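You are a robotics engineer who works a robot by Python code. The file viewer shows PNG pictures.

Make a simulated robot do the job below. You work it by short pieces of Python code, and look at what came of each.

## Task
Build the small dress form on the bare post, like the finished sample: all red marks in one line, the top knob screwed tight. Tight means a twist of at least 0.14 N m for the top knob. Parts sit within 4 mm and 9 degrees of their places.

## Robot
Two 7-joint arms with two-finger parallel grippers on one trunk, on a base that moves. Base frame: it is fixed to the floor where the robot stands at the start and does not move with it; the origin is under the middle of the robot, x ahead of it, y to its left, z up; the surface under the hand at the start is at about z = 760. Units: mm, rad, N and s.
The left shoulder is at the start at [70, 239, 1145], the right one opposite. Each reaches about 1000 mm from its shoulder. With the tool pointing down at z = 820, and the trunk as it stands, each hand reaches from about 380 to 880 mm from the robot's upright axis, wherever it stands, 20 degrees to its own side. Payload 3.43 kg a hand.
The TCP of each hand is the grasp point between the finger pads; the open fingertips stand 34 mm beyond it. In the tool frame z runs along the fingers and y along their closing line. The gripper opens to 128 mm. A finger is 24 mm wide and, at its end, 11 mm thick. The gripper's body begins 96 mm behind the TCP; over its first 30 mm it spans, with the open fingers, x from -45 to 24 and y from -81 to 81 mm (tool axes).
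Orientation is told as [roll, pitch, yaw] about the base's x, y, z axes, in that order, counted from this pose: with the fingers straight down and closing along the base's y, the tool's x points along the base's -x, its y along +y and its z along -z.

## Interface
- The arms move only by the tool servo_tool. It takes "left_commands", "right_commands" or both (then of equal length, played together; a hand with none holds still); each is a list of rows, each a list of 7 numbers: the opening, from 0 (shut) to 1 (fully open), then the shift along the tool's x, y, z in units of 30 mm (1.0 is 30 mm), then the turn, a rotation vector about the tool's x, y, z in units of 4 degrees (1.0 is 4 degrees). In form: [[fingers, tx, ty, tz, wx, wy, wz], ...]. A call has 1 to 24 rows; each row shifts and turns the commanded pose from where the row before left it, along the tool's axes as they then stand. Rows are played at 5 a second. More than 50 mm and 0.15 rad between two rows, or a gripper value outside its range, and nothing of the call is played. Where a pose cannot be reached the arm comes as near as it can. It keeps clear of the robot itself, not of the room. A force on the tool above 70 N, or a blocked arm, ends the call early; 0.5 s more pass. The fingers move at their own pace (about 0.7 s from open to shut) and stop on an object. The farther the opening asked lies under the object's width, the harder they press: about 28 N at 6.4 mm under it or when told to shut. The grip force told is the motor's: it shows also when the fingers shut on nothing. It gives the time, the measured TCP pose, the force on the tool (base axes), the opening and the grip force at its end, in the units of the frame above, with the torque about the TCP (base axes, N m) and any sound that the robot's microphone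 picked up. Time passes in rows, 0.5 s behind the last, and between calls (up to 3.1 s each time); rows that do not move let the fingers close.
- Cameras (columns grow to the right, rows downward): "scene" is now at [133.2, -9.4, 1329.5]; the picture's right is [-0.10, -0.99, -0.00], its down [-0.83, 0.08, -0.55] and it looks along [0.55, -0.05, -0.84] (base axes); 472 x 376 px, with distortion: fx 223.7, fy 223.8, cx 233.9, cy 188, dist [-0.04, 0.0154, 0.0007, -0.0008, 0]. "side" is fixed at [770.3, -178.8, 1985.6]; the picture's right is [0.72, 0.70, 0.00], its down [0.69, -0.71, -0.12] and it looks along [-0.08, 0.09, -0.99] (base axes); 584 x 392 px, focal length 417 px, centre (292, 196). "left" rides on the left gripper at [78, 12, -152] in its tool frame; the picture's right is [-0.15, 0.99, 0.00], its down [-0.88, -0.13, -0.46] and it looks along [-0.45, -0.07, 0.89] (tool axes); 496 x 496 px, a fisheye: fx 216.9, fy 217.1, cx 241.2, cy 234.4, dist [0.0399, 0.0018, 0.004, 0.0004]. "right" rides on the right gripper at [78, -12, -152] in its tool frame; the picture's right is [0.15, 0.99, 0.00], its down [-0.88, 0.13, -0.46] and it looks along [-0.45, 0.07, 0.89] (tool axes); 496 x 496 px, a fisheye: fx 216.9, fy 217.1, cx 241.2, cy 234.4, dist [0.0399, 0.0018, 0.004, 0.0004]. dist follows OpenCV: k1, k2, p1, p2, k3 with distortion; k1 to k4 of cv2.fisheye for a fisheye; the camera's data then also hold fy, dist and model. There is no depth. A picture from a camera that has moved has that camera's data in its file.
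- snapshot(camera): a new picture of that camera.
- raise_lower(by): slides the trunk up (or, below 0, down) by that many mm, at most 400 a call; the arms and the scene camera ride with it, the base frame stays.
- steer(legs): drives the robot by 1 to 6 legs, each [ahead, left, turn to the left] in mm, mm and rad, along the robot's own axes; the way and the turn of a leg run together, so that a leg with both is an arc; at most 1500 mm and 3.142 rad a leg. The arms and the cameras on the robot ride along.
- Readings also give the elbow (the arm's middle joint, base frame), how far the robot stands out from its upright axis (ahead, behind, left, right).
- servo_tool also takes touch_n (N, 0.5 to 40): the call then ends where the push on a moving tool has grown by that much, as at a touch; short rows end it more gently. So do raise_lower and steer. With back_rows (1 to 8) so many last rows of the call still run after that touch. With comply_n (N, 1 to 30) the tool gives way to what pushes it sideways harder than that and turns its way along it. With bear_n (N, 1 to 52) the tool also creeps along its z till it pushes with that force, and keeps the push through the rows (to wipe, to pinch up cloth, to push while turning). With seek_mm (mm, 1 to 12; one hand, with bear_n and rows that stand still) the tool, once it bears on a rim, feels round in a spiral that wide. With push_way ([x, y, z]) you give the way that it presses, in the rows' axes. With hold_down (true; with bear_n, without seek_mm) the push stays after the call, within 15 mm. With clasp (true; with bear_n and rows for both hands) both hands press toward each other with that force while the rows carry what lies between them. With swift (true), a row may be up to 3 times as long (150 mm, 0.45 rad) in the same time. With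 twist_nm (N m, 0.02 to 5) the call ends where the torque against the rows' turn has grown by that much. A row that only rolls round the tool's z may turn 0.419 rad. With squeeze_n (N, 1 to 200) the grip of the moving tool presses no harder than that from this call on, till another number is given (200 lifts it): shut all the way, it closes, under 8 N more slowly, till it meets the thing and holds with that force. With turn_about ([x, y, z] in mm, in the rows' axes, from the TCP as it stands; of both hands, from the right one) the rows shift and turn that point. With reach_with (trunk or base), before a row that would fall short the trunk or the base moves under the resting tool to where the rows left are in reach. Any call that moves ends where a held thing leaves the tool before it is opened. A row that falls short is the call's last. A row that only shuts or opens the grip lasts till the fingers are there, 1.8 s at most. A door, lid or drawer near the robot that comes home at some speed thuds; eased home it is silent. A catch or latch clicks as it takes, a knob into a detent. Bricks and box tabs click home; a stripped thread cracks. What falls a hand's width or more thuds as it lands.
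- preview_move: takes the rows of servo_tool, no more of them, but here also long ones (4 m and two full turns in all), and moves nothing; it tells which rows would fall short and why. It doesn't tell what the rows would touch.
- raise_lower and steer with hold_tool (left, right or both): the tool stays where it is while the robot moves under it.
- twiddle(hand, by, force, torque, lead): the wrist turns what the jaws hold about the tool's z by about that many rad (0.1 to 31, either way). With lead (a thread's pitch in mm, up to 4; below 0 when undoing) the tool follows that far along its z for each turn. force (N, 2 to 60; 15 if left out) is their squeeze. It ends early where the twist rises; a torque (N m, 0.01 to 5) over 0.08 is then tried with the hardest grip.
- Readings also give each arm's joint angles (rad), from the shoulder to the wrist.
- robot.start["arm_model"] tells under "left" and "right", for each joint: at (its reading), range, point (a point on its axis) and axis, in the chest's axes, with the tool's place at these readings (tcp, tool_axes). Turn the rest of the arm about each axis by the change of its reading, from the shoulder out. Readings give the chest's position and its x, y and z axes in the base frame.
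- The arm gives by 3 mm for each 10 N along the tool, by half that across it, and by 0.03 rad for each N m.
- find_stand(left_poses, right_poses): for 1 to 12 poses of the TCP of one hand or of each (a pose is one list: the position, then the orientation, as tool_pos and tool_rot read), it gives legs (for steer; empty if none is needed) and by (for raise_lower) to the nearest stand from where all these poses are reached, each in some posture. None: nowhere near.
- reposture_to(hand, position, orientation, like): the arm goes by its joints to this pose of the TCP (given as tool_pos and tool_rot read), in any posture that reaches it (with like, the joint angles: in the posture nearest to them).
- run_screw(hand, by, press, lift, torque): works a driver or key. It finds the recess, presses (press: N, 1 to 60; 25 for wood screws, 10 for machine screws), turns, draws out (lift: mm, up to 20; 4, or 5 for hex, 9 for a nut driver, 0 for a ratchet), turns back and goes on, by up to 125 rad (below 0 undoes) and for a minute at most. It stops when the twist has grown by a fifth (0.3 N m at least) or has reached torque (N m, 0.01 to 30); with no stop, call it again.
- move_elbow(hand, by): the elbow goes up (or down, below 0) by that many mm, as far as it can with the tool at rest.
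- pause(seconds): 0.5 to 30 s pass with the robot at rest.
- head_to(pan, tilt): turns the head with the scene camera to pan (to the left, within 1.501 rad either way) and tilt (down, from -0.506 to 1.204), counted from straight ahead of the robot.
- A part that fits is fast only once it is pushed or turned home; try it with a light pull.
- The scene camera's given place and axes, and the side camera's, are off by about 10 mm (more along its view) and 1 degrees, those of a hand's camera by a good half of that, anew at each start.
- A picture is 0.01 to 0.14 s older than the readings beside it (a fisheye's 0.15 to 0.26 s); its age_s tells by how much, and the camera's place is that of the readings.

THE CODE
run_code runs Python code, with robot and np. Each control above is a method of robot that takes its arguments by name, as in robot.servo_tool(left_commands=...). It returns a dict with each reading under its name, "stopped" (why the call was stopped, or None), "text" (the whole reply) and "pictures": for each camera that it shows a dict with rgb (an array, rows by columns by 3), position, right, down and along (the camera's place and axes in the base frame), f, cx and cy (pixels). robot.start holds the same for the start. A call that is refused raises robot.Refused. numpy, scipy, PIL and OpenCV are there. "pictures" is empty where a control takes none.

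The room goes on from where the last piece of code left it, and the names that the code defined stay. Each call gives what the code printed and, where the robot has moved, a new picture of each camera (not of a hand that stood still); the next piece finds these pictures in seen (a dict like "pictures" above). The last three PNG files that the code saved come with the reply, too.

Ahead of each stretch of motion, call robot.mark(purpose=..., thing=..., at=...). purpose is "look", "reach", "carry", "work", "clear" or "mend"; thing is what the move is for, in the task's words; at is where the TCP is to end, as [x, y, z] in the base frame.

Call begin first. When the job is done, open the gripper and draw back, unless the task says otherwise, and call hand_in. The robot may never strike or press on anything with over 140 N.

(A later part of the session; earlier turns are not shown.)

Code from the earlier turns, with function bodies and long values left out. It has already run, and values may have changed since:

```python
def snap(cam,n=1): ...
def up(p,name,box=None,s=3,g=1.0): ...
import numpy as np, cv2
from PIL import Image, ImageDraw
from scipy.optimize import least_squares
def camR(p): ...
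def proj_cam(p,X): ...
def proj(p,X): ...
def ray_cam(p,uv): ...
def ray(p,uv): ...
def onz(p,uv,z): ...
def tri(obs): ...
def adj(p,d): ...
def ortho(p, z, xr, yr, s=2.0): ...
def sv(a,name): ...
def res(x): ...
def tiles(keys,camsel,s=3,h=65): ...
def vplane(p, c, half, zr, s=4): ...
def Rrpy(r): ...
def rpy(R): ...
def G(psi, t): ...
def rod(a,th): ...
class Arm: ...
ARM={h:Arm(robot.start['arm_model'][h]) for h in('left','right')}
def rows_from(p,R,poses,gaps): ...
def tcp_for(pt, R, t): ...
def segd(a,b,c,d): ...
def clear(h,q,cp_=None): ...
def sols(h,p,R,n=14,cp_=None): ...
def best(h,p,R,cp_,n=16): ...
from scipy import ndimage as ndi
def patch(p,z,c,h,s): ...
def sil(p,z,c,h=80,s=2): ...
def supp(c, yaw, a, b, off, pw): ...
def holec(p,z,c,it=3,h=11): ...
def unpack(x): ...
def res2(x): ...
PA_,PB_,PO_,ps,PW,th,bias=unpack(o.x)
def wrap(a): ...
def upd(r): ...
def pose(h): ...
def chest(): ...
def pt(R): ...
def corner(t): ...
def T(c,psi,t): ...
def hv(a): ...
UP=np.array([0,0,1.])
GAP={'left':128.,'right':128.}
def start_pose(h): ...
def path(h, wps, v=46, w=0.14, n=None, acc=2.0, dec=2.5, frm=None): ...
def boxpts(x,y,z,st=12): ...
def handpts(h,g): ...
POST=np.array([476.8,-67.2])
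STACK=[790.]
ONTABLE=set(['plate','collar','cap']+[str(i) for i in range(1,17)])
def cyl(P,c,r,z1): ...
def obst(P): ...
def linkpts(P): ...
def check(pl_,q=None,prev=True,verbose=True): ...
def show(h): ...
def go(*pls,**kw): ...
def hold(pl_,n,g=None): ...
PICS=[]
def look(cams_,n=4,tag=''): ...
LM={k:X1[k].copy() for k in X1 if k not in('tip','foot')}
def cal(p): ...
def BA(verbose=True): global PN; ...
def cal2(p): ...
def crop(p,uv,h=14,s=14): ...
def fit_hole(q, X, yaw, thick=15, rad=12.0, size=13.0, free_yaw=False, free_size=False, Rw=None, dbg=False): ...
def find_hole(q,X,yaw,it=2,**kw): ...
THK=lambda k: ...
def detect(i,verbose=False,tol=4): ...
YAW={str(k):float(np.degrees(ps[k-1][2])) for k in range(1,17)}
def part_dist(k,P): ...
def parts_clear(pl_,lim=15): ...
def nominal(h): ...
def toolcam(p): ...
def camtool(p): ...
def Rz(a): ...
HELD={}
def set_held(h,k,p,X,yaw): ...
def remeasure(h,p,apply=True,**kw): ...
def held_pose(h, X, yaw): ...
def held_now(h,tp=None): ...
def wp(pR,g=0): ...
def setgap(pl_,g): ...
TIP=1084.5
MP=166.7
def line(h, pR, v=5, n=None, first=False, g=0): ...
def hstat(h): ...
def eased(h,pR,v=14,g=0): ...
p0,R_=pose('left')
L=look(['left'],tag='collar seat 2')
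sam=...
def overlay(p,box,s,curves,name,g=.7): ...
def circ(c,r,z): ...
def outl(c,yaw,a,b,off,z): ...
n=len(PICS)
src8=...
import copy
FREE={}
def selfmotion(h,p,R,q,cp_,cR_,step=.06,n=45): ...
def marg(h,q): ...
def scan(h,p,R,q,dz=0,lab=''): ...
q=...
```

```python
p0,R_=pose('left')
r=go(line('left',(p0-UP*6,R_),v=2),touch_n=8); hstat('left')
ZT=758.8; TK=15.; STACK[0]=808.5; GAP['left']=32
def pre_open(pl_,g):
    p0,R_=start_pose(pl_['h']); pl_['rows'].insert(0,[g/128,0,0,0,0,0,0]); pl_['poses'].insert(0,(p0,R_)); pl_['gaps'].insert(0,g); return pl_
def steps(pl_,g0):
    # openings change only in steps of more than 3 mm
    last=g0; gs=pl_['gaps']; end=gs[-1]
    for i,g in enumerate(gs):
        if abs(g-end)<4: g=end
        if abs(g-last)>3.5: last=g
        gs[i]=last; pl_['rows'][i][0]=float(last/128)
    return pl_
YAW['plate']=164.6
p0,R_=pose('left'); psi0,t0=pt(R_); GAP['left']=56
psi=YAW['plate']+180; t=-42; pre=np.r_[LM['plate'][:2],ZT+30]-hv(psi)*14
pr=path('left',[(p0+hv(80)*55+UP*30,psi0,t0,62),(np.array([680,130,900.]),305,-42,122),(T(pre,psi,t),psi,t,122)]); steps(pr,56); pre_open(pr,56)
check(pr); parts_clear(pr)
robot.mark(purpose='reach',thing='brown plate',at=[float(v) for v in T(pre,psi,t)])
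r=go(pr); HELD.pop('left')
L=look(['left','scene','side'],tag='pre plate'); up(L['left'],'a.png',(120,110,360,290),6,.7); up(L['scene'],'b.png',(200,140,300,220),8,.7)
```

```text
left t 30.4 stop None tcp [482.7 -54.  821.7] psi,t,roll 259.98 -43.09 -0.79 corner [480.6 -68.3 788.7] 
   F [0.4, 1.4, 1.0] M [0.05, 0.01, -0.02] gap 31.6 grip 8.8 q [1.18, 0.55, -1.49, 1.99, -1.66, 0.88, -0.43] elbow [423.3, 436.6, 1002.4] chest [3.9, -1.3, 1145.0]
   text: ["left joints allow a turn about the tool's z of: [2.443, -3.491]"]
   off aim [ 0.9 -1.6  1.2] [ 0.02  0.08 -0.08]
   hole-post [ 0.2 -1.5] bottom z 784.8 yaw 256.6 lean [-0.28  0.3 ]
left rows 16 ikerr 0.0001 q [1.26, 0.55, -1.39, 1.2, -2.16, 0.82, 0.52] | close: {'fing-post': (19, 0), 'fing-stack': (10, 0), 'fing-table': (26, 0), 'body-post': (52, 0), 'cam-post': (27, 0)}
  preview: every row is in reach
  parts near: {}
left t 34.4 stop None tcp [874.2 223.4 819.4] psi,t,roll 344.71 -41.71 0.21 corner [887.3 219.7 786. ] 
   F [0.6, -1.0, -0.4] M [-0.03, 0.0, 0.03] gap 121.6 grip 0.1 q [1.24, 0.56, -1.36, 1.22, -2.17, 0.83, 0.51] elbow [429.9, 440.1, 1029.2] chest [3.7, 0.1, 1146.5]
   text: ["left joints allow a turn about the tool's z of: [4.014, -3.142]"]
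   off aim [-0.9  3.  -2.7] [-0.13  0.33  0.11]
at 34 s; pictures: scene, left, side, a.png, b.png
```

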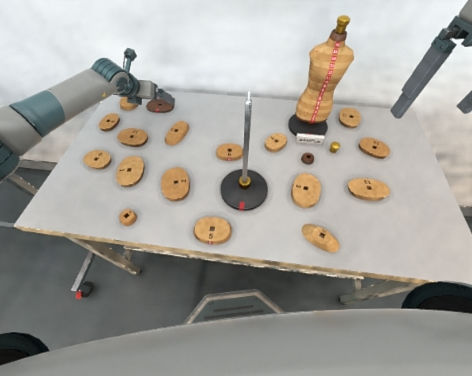

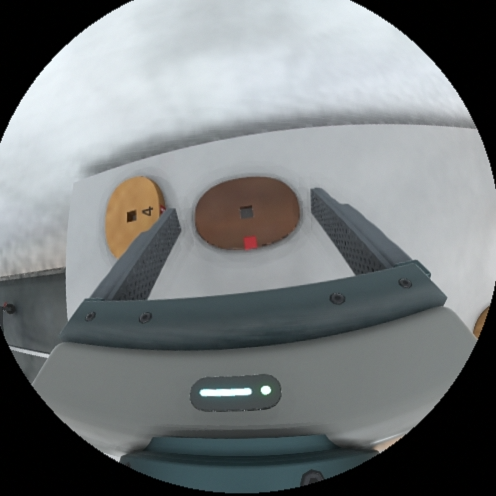

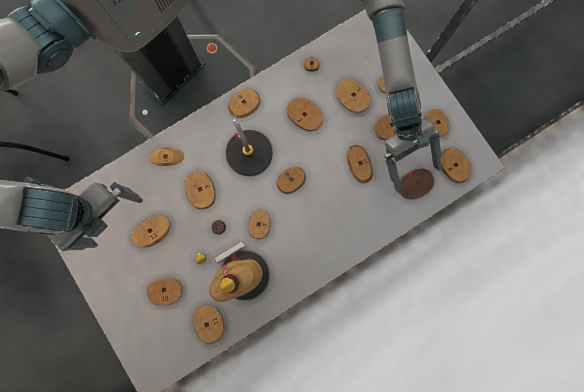

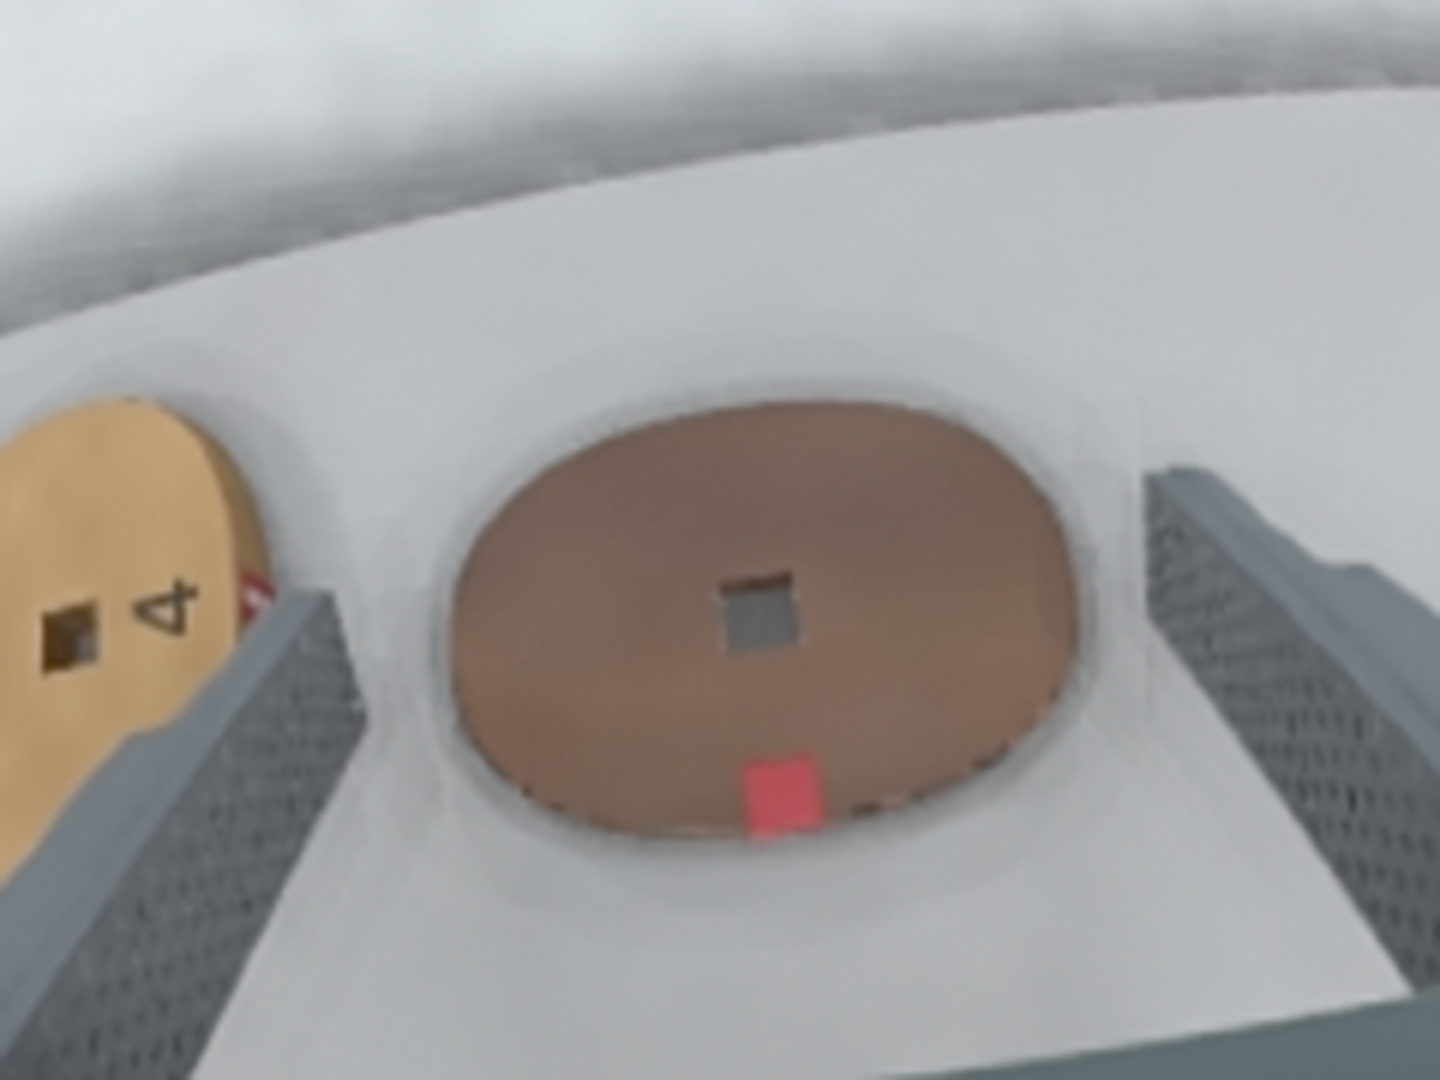

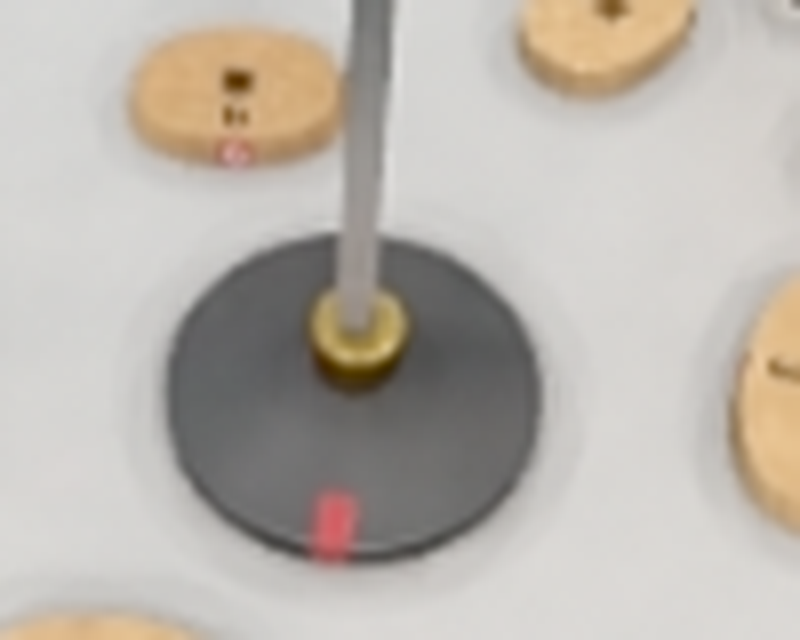

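```python
src9 = r'''
def fit_outline(q,X,yaw,a,b,off,Rw=None,skip=None,win=4.0,fix=False,tol=1.0):
    # fits the rim of a top face by its edges; X is the hole's centre; returns shift of the outline's centre, yaw, a, b
    Rw=np.eye(3) if Rw is None else Rw; X=np.array(X,float); t_=np.radians(np.arange(0,360,4)+2.)
    def rim(x,t):
        r=(np.abs(np.cos(t)/x[4])**PW+np.abs(np.sin(t)/x[3])**PW)**(-1/PW); y=np.radians(x[2])
        return np.c_[x[0]+r*np.cos(t+y),x[1]+r*np.sin(t+y)]
    x0=np.array([off*np.cos(np.radians(yaw)),off*np.sin(np.radians(yaw)),yaw,a,b]); x=x0.copy(); img=np.asarray(q['rgb'],np.float32)
    for it in range(2):
        P=rim(x,t_); Tn=rim(x,t_+.01)-rim(x,t_-.01); N=np.c_[Tn[:,1],-Tn[:,0]]; N/=np.linalg.norm(N,axis=1)[:,None]
        s=np.arange(-win-1,win+1.01,.2); Q=P[:,None]+N[:,None]*s[None,:,None]
        uv=proj(q,X+np.c_[Q.reshape(-1,2),np.zeros(Q.shape[0]*Q.shape[1])]@Rw.T).astype(np.float32)
        I=cv2.remap(img,uv[:,0].reshape(len(t_),-1),uv[:,1].reshape(len(t_),-1),cv2.INTER_CUBIC)
        g=np.linalg.norm(ndi.gaussian_filter1d(I,2.5,axis=1,order=1),axis=2)*np.exp(-(s/(win*1.1))**2/2); g[:,:5]=0; g[:,-5:]=0
        j=g.argmax(1); E=P+N*s[j][:,None]; ok=g.max(1)>1.0
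        if skip is not None: ok&=~skip(X+np.c_[E,np.zeros(len(E))]@Rw.T)
        def res(x):
            y=np.radians(x[2]); d=E[ok]-x[:2]; u=d@[np.cos(y),np.sin(y)]; v=d@[-np.sin(y),np.cos(y)]
            f=(np.abs(u/x[4])**PW+np.abs(v/x[3])**PW)**(1/PW); return np.r_[(1-1/f)*np.hypot(u,v)/.4,(x[3:]-x0[3:])/(.05 if fix else 1.5),(x[2]-yaw)/6]
        o=least_squares(res,x,loss='cauchy',f_scale=tol); x=o.x; win=max(2.0,win*.6)
    return dict(C=X+Rw@np.r_[x[:2],0],yaw=x[2],a=x[3],b=x[4],med=np.median(np.abs(o.fun))*.4,n=ok.sum(),rim=X+np.c_[rim(x,np.linspace(0,2*np.pi,121)),np.zeros(121)]@Rw.T)
def fmt(d): return {k:(np.round(v,2).tolist()) for k,v in d.items() if k not in('rim','co')}
'''
open('lib9.py','w').write(src9); exec(src9)
THK=lambda k:{'plate':7,'collar':25}.get(k,15)
q=cal(L['left']); rh=find_hole(q,LM['plate'],YAW['plate'],thick=7,rad=11.5,size=12.6,free_yaw=True); print(fmt(rh))
ro=fit_outline(q,rh['X'],YAW['plate'],55,40.5,-1); print(fmt(ro))
overlay(q,(180,160,320,270),8,[(ro['rim'],(255,0,0))],'a.png')
print(camtool(L['left'])[0]-pose('left')[0])
```

```text
{'X': [901.5, 213.09, 765.55], 'yaw': 165.85, 'size': 12.6, 'sig': 0.65, 'rel': 0.07, 'n': 376}
{'C': [902.18, 213.18, 765.55], 'yaw': 164.74, 'a': 54.55, 'b': 39.27, 'med': 0.16, 'n': 90}
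[-0.64318352 -0.42777697 -0.91131193]
at 34 s; pictures: a.png
```

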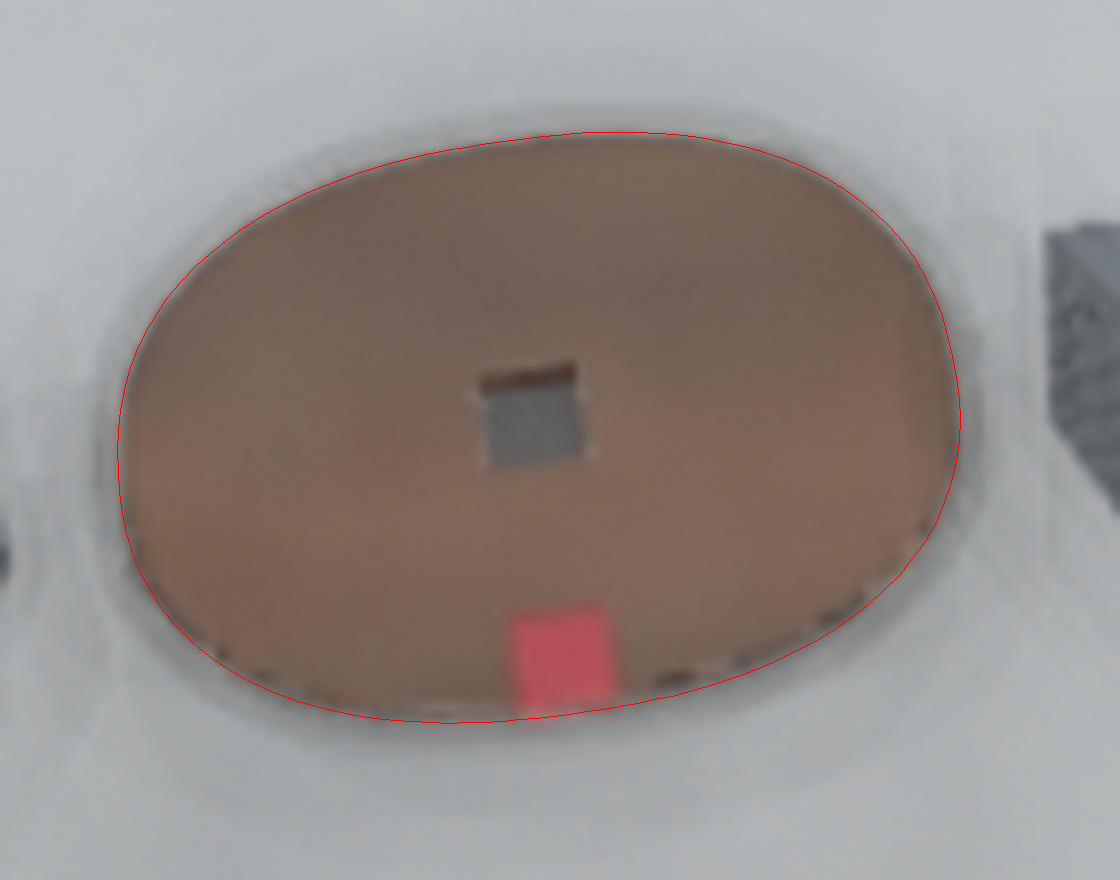

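```python
psi=344.7; t=-42; cg=np.array([902.7,213.0,765.5])
pg=setgap(path('left',[(T(cg,psi,t),psi,t,122)],v=10),122); parts_clear(pg)
robot.mark(purpose='reach',thing='brown plate',at=[float(v) for v in T(cg-UP*5,psi,t)])
r=go(pg)
r=go(line('left',(T(cg-UP*10,psi,t),G(psi,t)),v=1.5,first=1,g=122),touch_n=2.5)
```

```text
parts near: {'plate': (np.float64(5.9), 4)}
left t 35.8 stop None tcp [888.5 216.8 799.7] psi,t,roll 344.59 -42.23 0.08 corner [901.9 213.  766.5] 
   F [0.2, 0.3, -0.4] M [0.0, 0.0, 0.01] gap 121.6 grip 0.0 q [1.22, 0.51, -1.36, 1.12, -2.17, 0.78, 0.47] elbow [440.5, 419.0, 1021.0] chest [3.8, -0.1, 1146.5]
   text: ["left joints allow a turn about the tool's z of: [4.014, -3.142]"]
   off aim [-0.9  0.1  0.9] [-0.14 -0.2  -0.11]
left t 37.6 stop stopped in row 7 (left hand): the force on the tool changed by as much as was asked; the commanded pose now lies on the row's line, as far along as the tool got tcp [890.4 215.4 793.2] psi,t,roll 344.63 -42.0 -0.21 corner [903.8 211.9 759.9] 
   F [0.6, -1.2, 0.4] M [-0.08, -0.01, -0.02] gap 121.6 grip 0.2 q [1.22, 0.5, -1.36, 1.11, -2.17, 0.78, 0.46] elbow [437.5, 415.5, 1016.1] chest [3.7, -0.1, 1146.5]
   text: ["left joints allow a turn about the tool's z of: [3.84, -3.142]", "stopped in row 7 (left hand): the force on the tool changed by as much as was asked; the commanded pose now lies on the row's line, as far along as the tool got"]
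   off aim [ 1.  -1.3  4.4] [ 0.21 -0.05 -0.07]
at 38 s; pictures: scene, left, side
```

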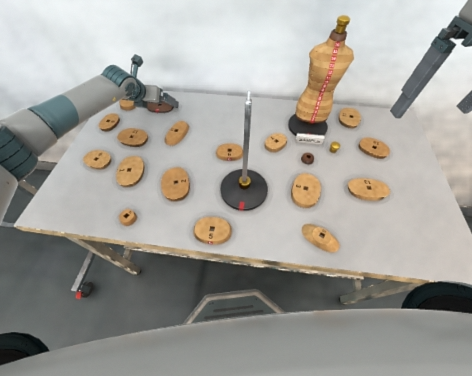

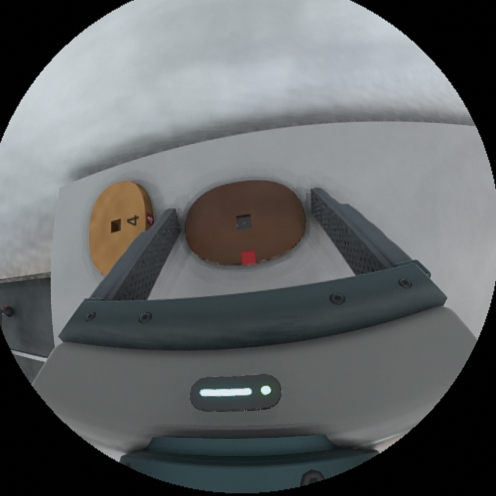

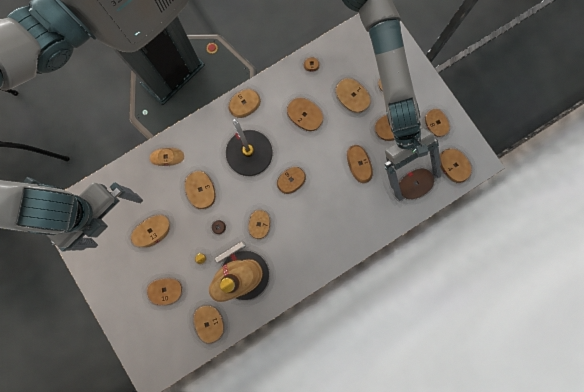

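```python
def shut(h,f=7.5):
    r=upd(robot.servo_tool(**{h+'_commands':[[0,0,0,0,0,0,0]]*2},squeeze_n=f)); GAP[h]=0; show(h); return r
r=shut('left'); ONTABLE.discard('plate')
L=look(['left'],tag='grip plate'); q=cal(L['left'])
rh=find_hole(q,LM['plate'],YAW['plate'],thick=7,rad=11.5,size=12.6,free_yaw=True); print(fmt(rh))
ro=fit_outline(q,rh['X'],YAW['plate'],54.5,39.3,-1); print(fmt(ro))
overlay(q,(160,160,330,280),7,[(ro['rim'],(255,0,0))],'a.png')
```

```text
left t 39.2 stop None tcp [890.5 215.2 793.2] psi,t,roll 344.78 -41.83 -0.26 corner [903.8 211.7 759.9] 
   F [-0.4, 0.5, 0.4] M [-0.05, -0.01, -0.02] gap 108.9 grip 5.9 q [1.22, 0.5, -1.36, 1.1, -2.17, 0.78, 0.46] elbow [438.1, 416.2, 1017.7] chest [3.7, -0.0, 1146.5]
   text: ["left joints allow a turn about the tool's z of: [3.84, -3.142]"]
{'X': [900.05, 211.78, 765.55], 'yaw': 165.72, 'size': 12.6, 'sig': 0.76, 'rel': 0.08, 'n': 510}
{'C': [900.98, 211.67, 765.55], 'yaw': 164.73, 'a': 54.72, 'b': 39.1, 'med': 0.2, 'n': 90}
at 39 s; pictures: scene, left, side, a.png
```

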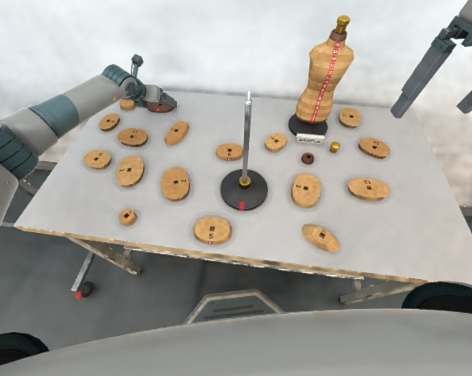

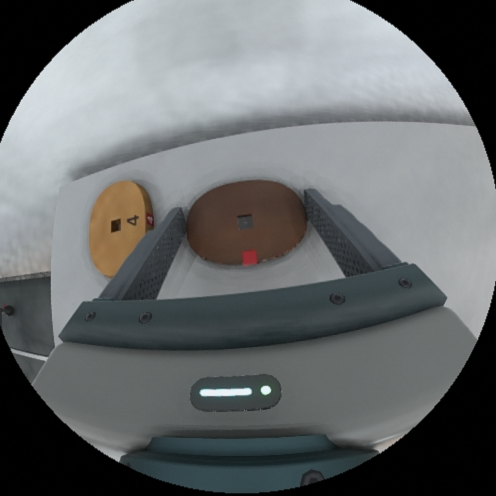

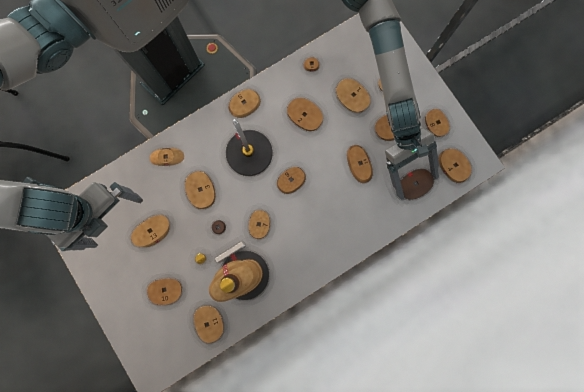

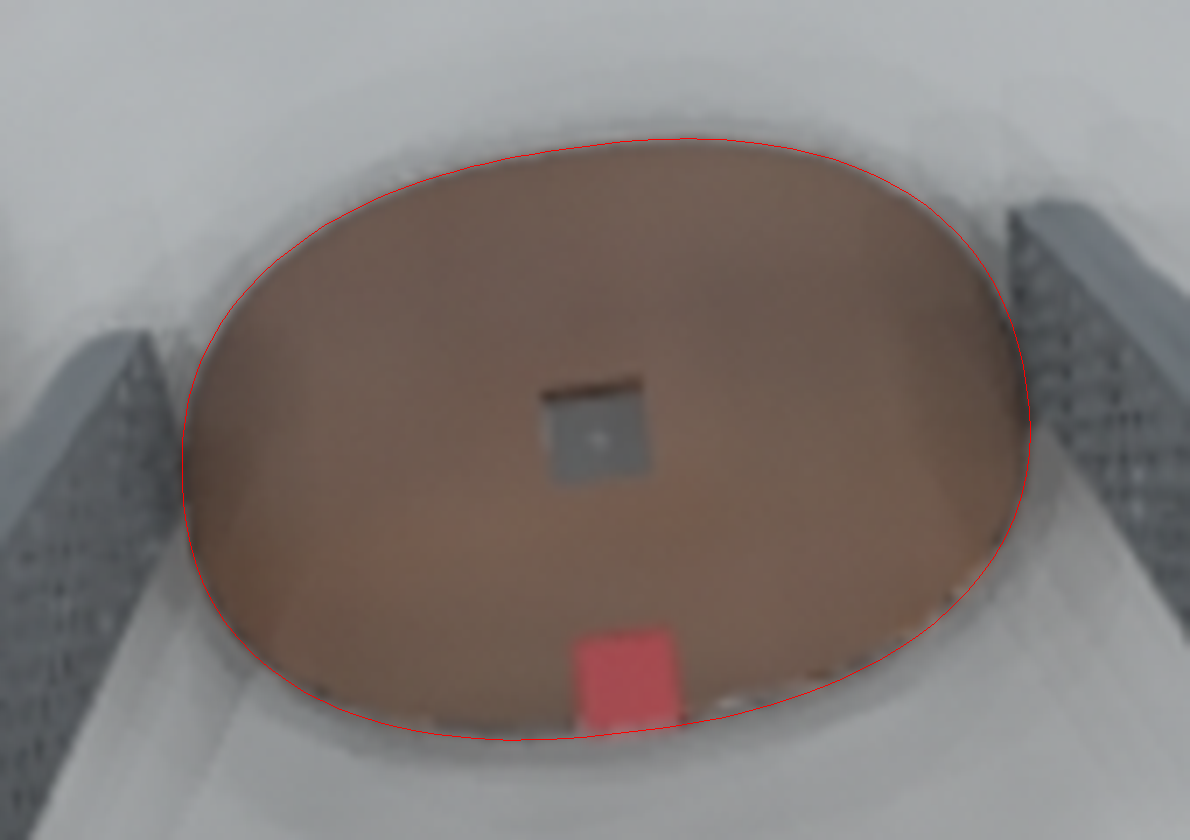

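```python
set_held('left','plate',L['left'],rh['X'],ro['yaw']); HELD['left']['th']=6.8
HELD['left']['ab']=(ro['a'],ro['b'],(ro['C']-rh['X'])@hv(ro['yaw']))
def held_clear(pl_):
    H=HELD[pl_['h']]; a,b,o=H.get('ab',(20,20,0)); P=np.vstack([outl((0,0),0,a*s,b*s,o,z)[::4] for s in(1.05,.7,.35) for z in(0,-H['th'])])@H['R'].T+H['X']; best={}
    ps_=pl_['poses']
    for i,(p,R) in enumerate(ps_):
      for u in((.5,1) if i else (1,)):
        X=(p*u+ps_[i-1][0]*(1-u))+P@R.T
        for k,d in obst(X).items():
            if d<best.get(k,(40,))[0]: best[k]=(round(d),i)
    print('  held near:',best)
th=6.8; hov=held_pose('left',np.r_[POST,TIP+th+12],MP)
p0,R_=pose('left'); psi0,t0=pt(R_)
pc=path('left',[(p0+np.array([-10,0,50]),psi0,t0,109),(np.array([700,130,1020.]),psi0,t0,109),(hov[0]+np.array([70,65,4]),psi0,t0,109),wp(hov,109)],v=42)
qs=check(pc); held_clear(pc); parts_clear(pc); print(np.round(qs[-4:],2))
seat=held_pose('left',np.r_[POST,808.5+th],MP)
allp=pc['poses']+[(hov[0]+(seat[0]-hov[0])*u,hov[1]) for u in(.25,.5,.75,1)]
print(robot.preview_move(left_commands=rows_from(p0,R_,allp,[0]*len(allp)))['text'])
```

```text
left rows 18 ikerr 0.0001 q [1.77, 0.11, -1.23, 2.25, -1.9, 1.95, 1.78] | close: {'fing-table': (14, 0), 'fing-post': (31, 15)}
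  preview: every row is in reach
  held near: {'table': (13, 0), 'post': (9, 16)}
  parts near: {}
[[ 1.73  0.3  -1.21  2.23 -1.94  1.85  1.54]
 [ 1.75  0.21 -1.21  2.25 -1.92  1.9   1.67]
 [ 1.77  0.14 -1.22  2.25 -1.9   1.94  1.75]
 [ 1.77  0.11 -1.23  2.25 -1.9   1.95  1.78]]
every row is in reach
at 39 s; pictures: scene, side
```

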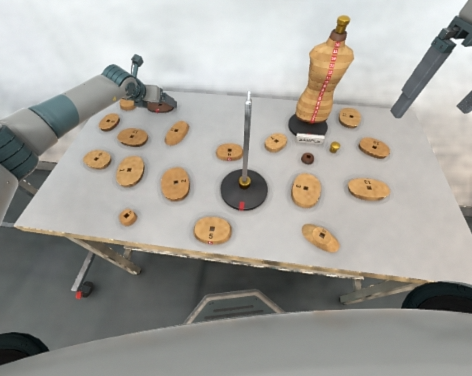

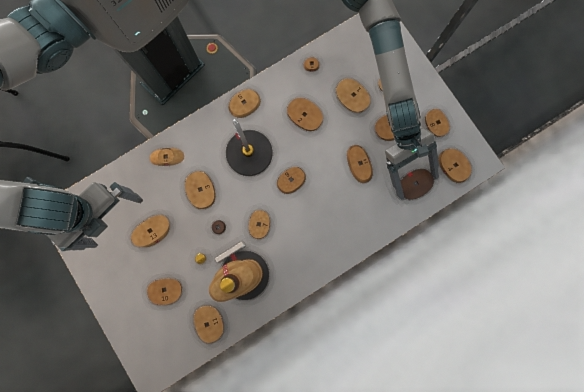

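```python
hov=held_pose('left',np.r_[POST,TIP+th+14],MP)
pc=path('left',[(p0+np.array([-10,0,50]),psi0,t0,109),(np.array([700,130,1030.]),psi0,t0,109),(hov[0]+np.array([70,65,14]),psi0,t0,109),wp(hov,109)],v=42); setgap(pc,0)
robot.mark(purpose='carry',thing='brown plate',at=[float(v) for v in seat[0]])
r=go(pc,squeeze_n=10); hstat('left')
L=look(['left','scene','side'],tag='hover plate')
def inhand(h,p,name='a.png',skip=None):
    H=HELD[h]; q=toolcam(p); rh=remeasure(h,p,apply=False); a,b,o=H['ab']
    ro=fit_outline(q,rh['X'],0,a,b,o,Rw=H['R'],skip=skip); print('  rim',fmt(ro),'off',((ro['C']-rh['X'])@H['R']).round(2))
    overlay(q,(160,140,330,290),6,[(ro['rim'],(255,0,0))],name); return rh,ro
rh,ro=inhand('left',L['left']); up(L['scene'],'b.png',(160,20,330,160),7,.7)
```

```text
left t 43.3 stop None tcp [ 468.3  -63.8 1132. ] psi,t,roll 346.71 -42.0 0.09 corner [ 481.7  -67.  1098.7] 
   F [0.5, -0.3, -0.4] M [0.0, -0.01, 0.01] gap 109.1 grip 8.4 q [2.0, 0.17, -1.42, 2.27, -1.81, 1.69, 1.87] elbow [458.6, 278.6, 1331.5] chest [4.1, -2.3, 1149.2]
   text: ["left joints allow a turn about the tool's z of: [4.887, -1.222]"]
   off aim [-0.5 -1.7 -0.5] [-0.13 -0.19 -0.01]
   hole-post [-0.5 -1.8] bottom z 1098.0 yaw 166.7 lean [-0.14  0.36]
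  in hand: shift [0.22 0.04 0.  ] yaw 3.72 rel 0.244
  rim {'C': [-8.93, 0.51, 28.52], 'yaw': -0.08, 'a': 54.45, 'b': 38.95, 'med': 0.18, 'n': 90} off [-1.08 -0.17 -0.  ]
at 43 s; pictures: scene, left, side, a.png, b.png
```

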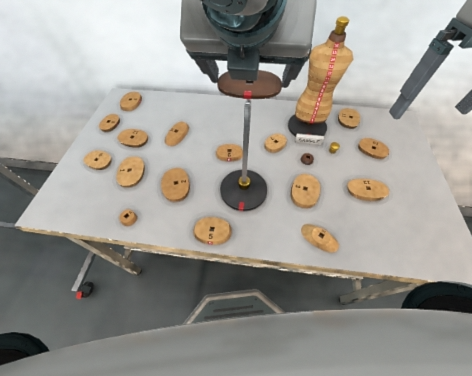

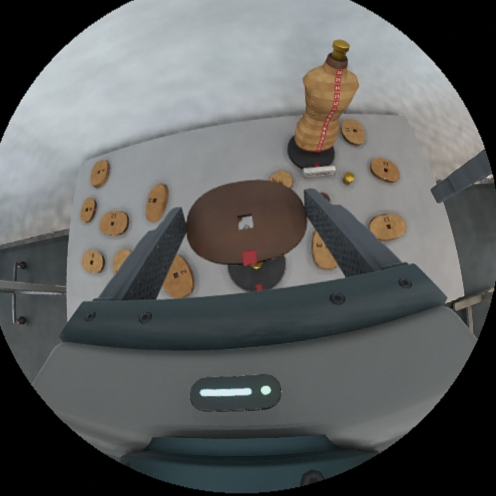

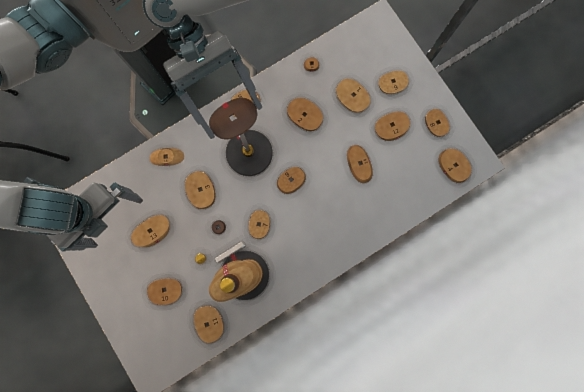

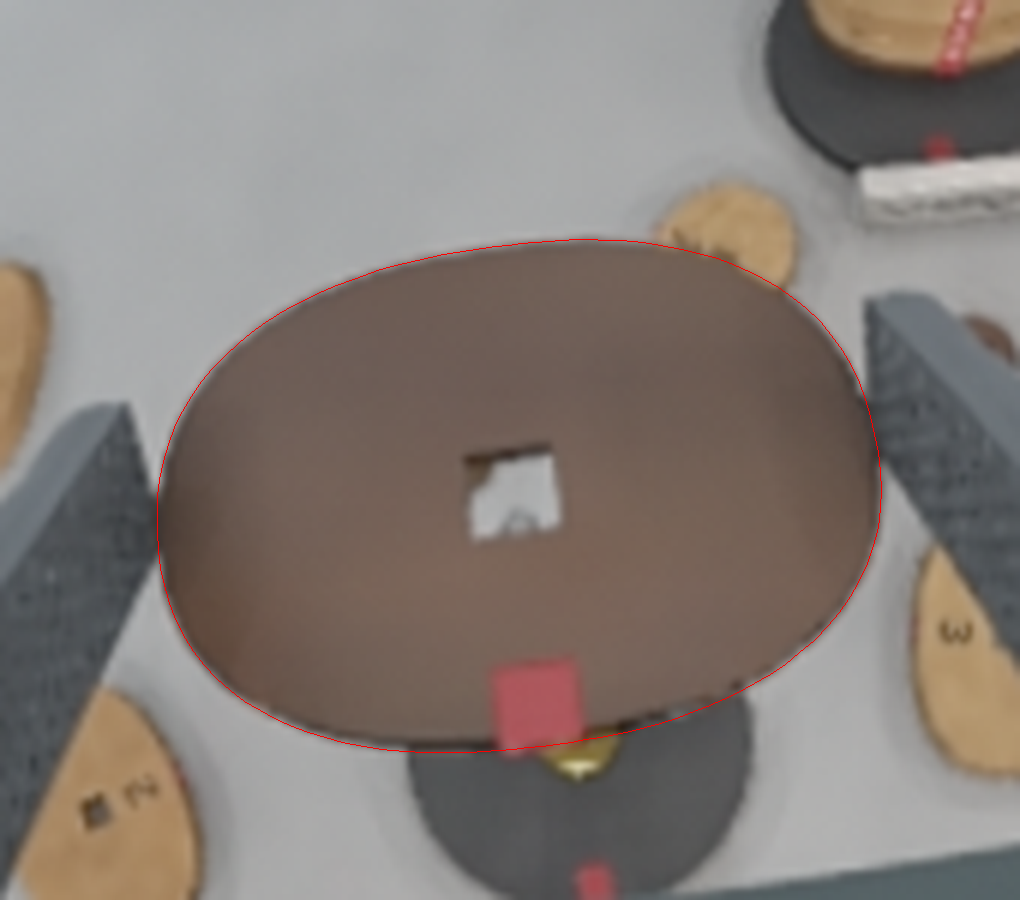

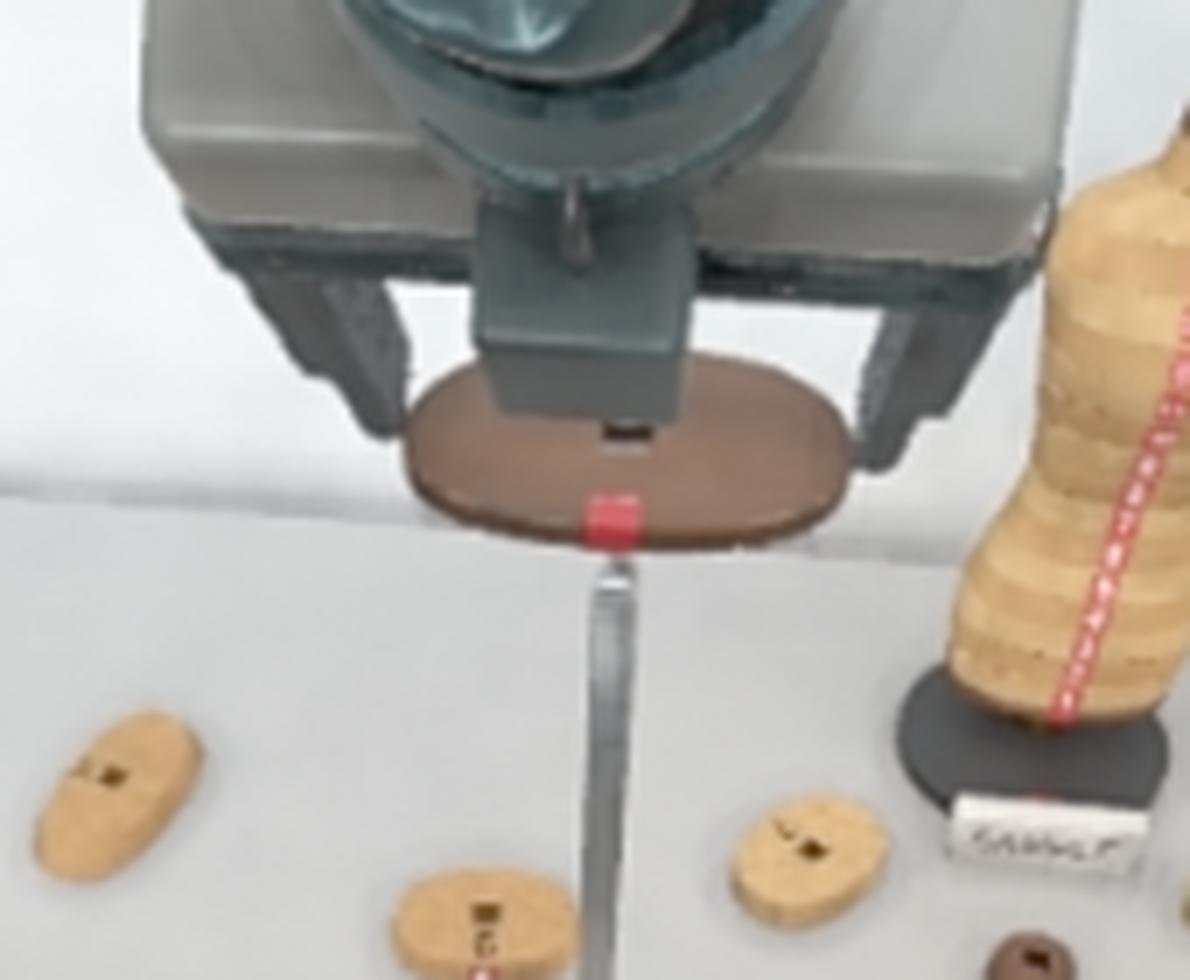

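```python
q=cal(L['left']); print(onz(q,(246.2,227.0),TIP), held_now('left',camtool(L['left'])))
r=go(line('left',held_pose('left',np.r_[POST,1045+th],MP),v=5,first=2),touch_n=3); hstat('left')
L=look(['left'],tag='plate on'); up(L['left'],'a.png',(170,160,320,290),7,.7)
```

```text
[[ 478.49231601  -67.09981599 1084.5       ]] (array([ 478.30545873,  -67.46631394, 1104.61492208]), np.float64(166.77395152546575), array([-0.00243001,  0.00618098,  0.99997795]))
left t 46.1 stop stopped in row 11 (left hand): the force on the tool changed by as much as was asked; the commanded pose now lies on the row's line, as far along as the tool got tcp [ 467.6  -61.8 1088. ] psi,t,roll 346.69 -41.71 -0.47 corner [ 481.   -64.7 1054.6] 
   F [-0.7, -1.4, -0.5] M [-0.02, 0.06, -0.03] gap 109.1 grip 8.0 q [1.93, 0.15, -1.49, 2.31, -1.9, 1.7, 1.92] elbow [467.9, 272.9, 1299.8] chest [4.0, -2.4, 1149.2]
   text: ["left joints allow a turn about the tool's z of: [5.061, -1.222]", "stopped in row 11 (left hand): the force on the tool changed by as much as was asked; the commanded pose now lies on the row's line, as far along as the tool got"]
   off aim [-1.2  0.3  9. ] [ 0.25  0.01 -0.02]
   hole-post [-1.3  0.5] bottom z 1054.0 yaw 166.7 lean [ 0.01 -0.25]
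at 46 s; pictures: scene, left, side, a.png
```

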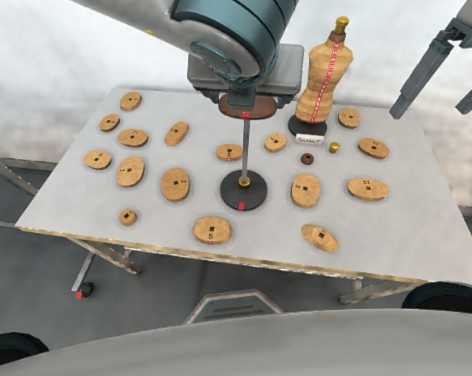

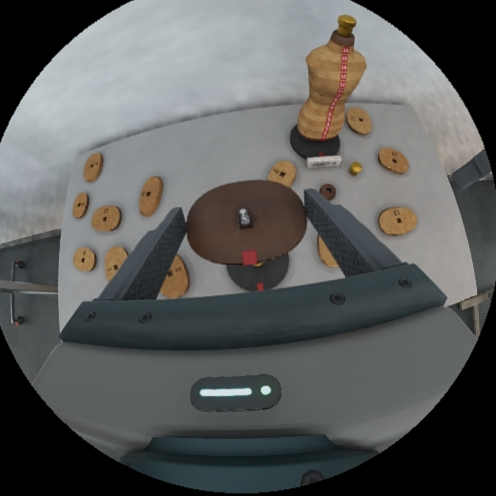

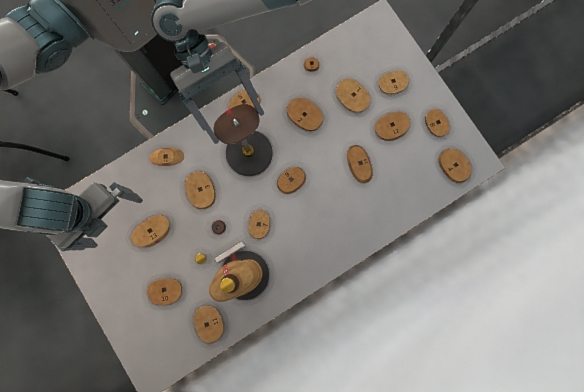

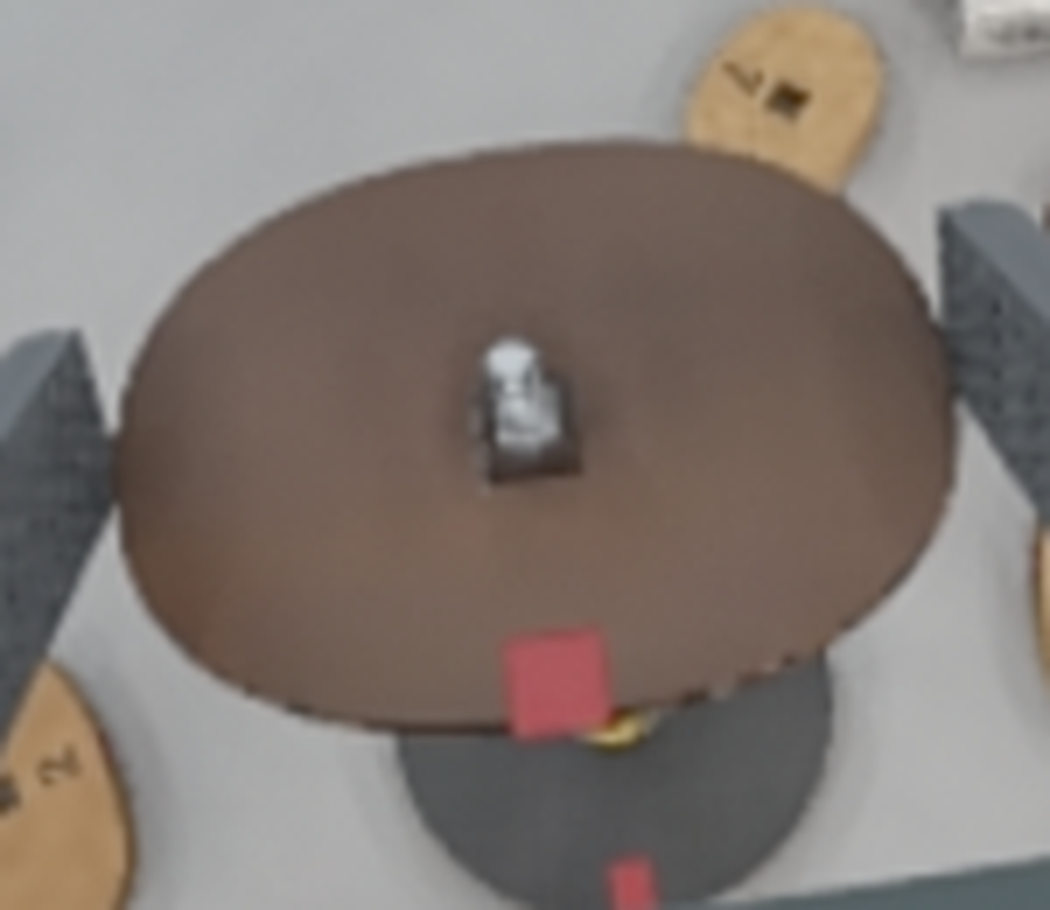

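```python
pd=eased('left',held_pose('left',np.r_[POST+[-.3,-1.2],945+th],MP),v=9); check(pd,prev=False)
r=go(pd,comply_n=2); hstat('left')
L=look(['left'],tag='plate mid'); up(L['left'],'a.png',(170,100,320,290),6,.7)
```

```text
left rows 15 ikerr 0.0 q [1.76, 0.11, -1.71, 2.36, -2.18, 1.69, 2.03] | close: {'fing-post': (-7, 10), 'body-post': (50, 13)}
left t 49.5 stop None tcp [469.9 -63.3 979.8] psi,t,roll 346.75 -41.77 -0.09 corner [483.2 -66.4 946.4] 
   F [-0.7, 0.7, -0.9] M [0.02, 0.03, -0.03] gap 109.1 grip 8.4 q [1.74, 0.11, -1.69, 2.37, -2.17, 1.71, 2.03] elbow [494.5, 253.5, 1219.8] chest [4.0, -2.3, 1149.2]
   text: ["left joints allow a turn about the tool's z of: [3.84, -1.222]"]
   off aim [1.4 0.  0.8] [-0.14  0.05  0.03]
   hole-post [ 1.  -1.2] bottom z 945.8 yaw 166.7 lean [0.05 0.14]
at 50 s; pictures: scene, left, side, a.png
```

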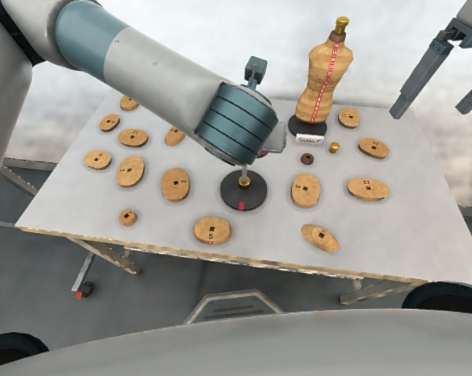

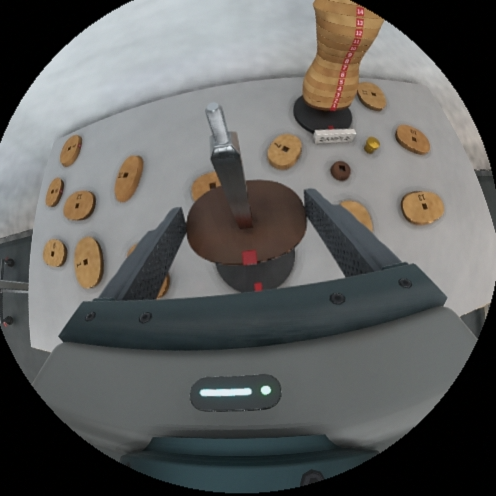

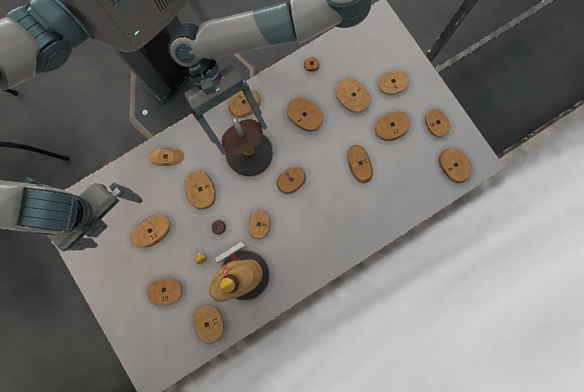

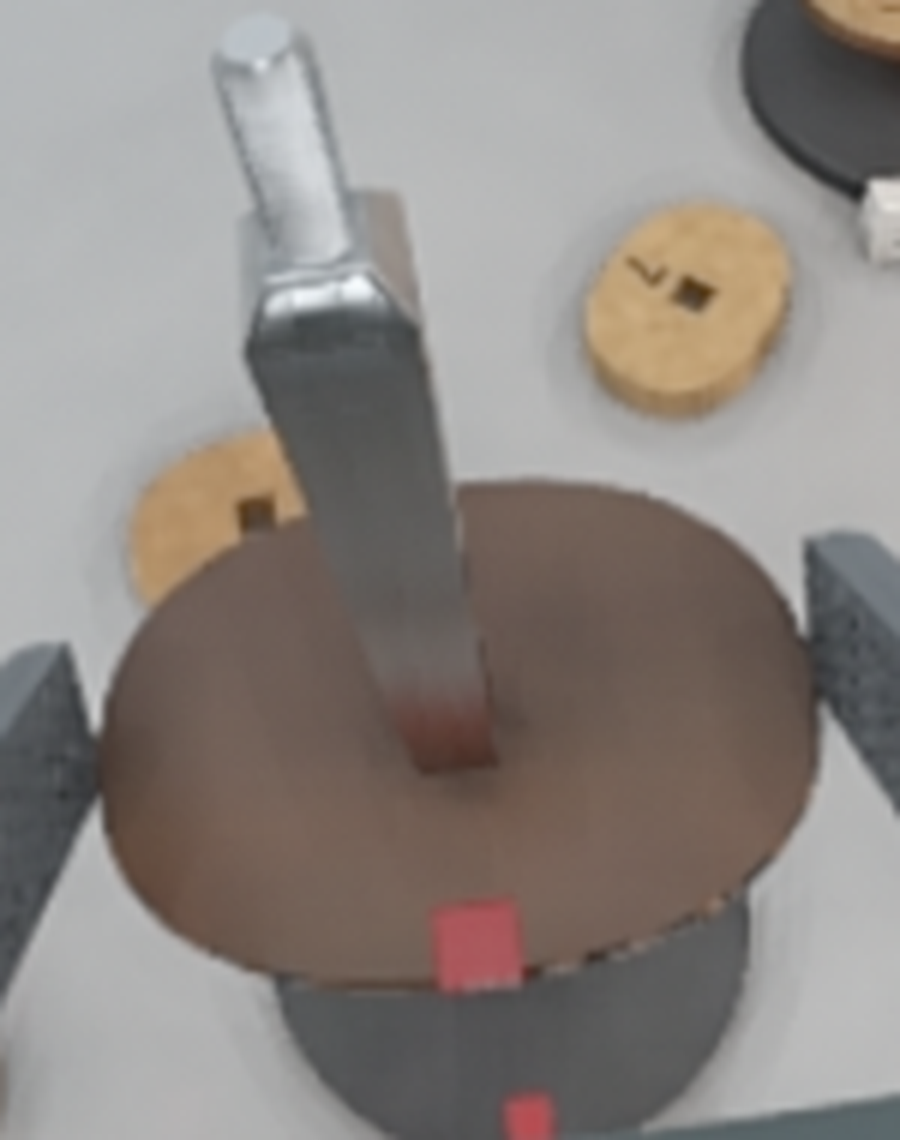

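```python
pd=eased('left',held_pose('left',np.r_[POST+[.2,-.8],809+th],MP),v=11); check(pd)
r=go(pd,comply_n=2); hstat('left')
L=look(['left'],tag='plate seat'); up(L['left'],'a.png',(150,130,340,310),6,.7)
for dz in(0,60,120):
    for k,tt,q in(('1',-42,[1.5,.4,-2.1,1,-1,1.8,-2.7]),('2',-42,[1.3,.5,-2,2.3,-2.7,1.7,2.1])):
        psi=YAW[k]+90; scan('left',T([*LM[k][:2],762],psi,tt),G(psi,tt),q,dz,f'{k} dz{dz}')
```

```text
left rows 15 ikerr 0.0 q [1.52, 0.07, -1.96, 2.29, -2.52, 1.67, 2.09] | close: {'fing-post': (-7, 11), 'body-post': (49, 3), 'cam-post': (23, 14), 'fing-stack': (1, 14), 'fing-table': (48, 14)}
  preview: every row is in reach
left t 52.9 stop None tcp [468.2 -61.7 843.4] psi,t,roll 346.71 -41.88 -0.04 corner [481.6 -64.8 810.1] 
   F [-0.9, -0.2, 1.7] M [-0.01, -0.02, -0.01] gap 109.1 grip 7.9 q [1.49, 0.09, -1.94, 2.3, -2.53, 1.7, 2.06] elbow [499.5, 246.6, 1102.6] chest [4.0, -2.4, 1149.3]
   text: ["left joints allow a turn about the tool's z of: [2.269, -1.571]"]
   off aim [-0.8  1.2  0.4] [-0.2  -0.05 -0.01]
   hole-post [-0.6  0.3] bottom z 809.4 yaw 166.7 lean [-0.05  0.2 ]
1 dz0 best m 0.24 [1.53, 0.42, -2.12, 0.97, -0.97, 1.77, -2.75] elbow dz -32 ok range (np.float64(-85.0), np.float64(8.0))
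2 dz0 best m 0.13 [1.71, 0.29, -2.42, 2.39, -2.65, 1.51, 2.51] elbow dz 34 ok range (np.float64(-168.0), np.float64(60.0))
1 dz60 best m 0.22 [1.37, 0.39, -1.96, 0.84, -1.13, 1.79, -2.79] elbow dz -92 ok range (np.float64(-138.0), np.float64(-43.0))
2 dz60 best m 0.10 [1.57, 0.28, -2.46, 2.28, -2.75, 1.51, 2.52] elbow dz -24 ok range (np.float64(-93.0), np.float64(-8.0))
1 dz120 best m 0.13 [1.17, 0.32, -1.62, 0.63, -1.46, 1.87, -2.87] elbow dz -162 ok range (np.float64(-182.0), np.float64(-115.0))
2 dz120 best m 0.03 [1.46, 0.25, -2.51, 2.16, -2.84, 1.47, 2.55] elbow dz -70 ok range None
at 53 s; pictures: scene, left, side, a.png
```

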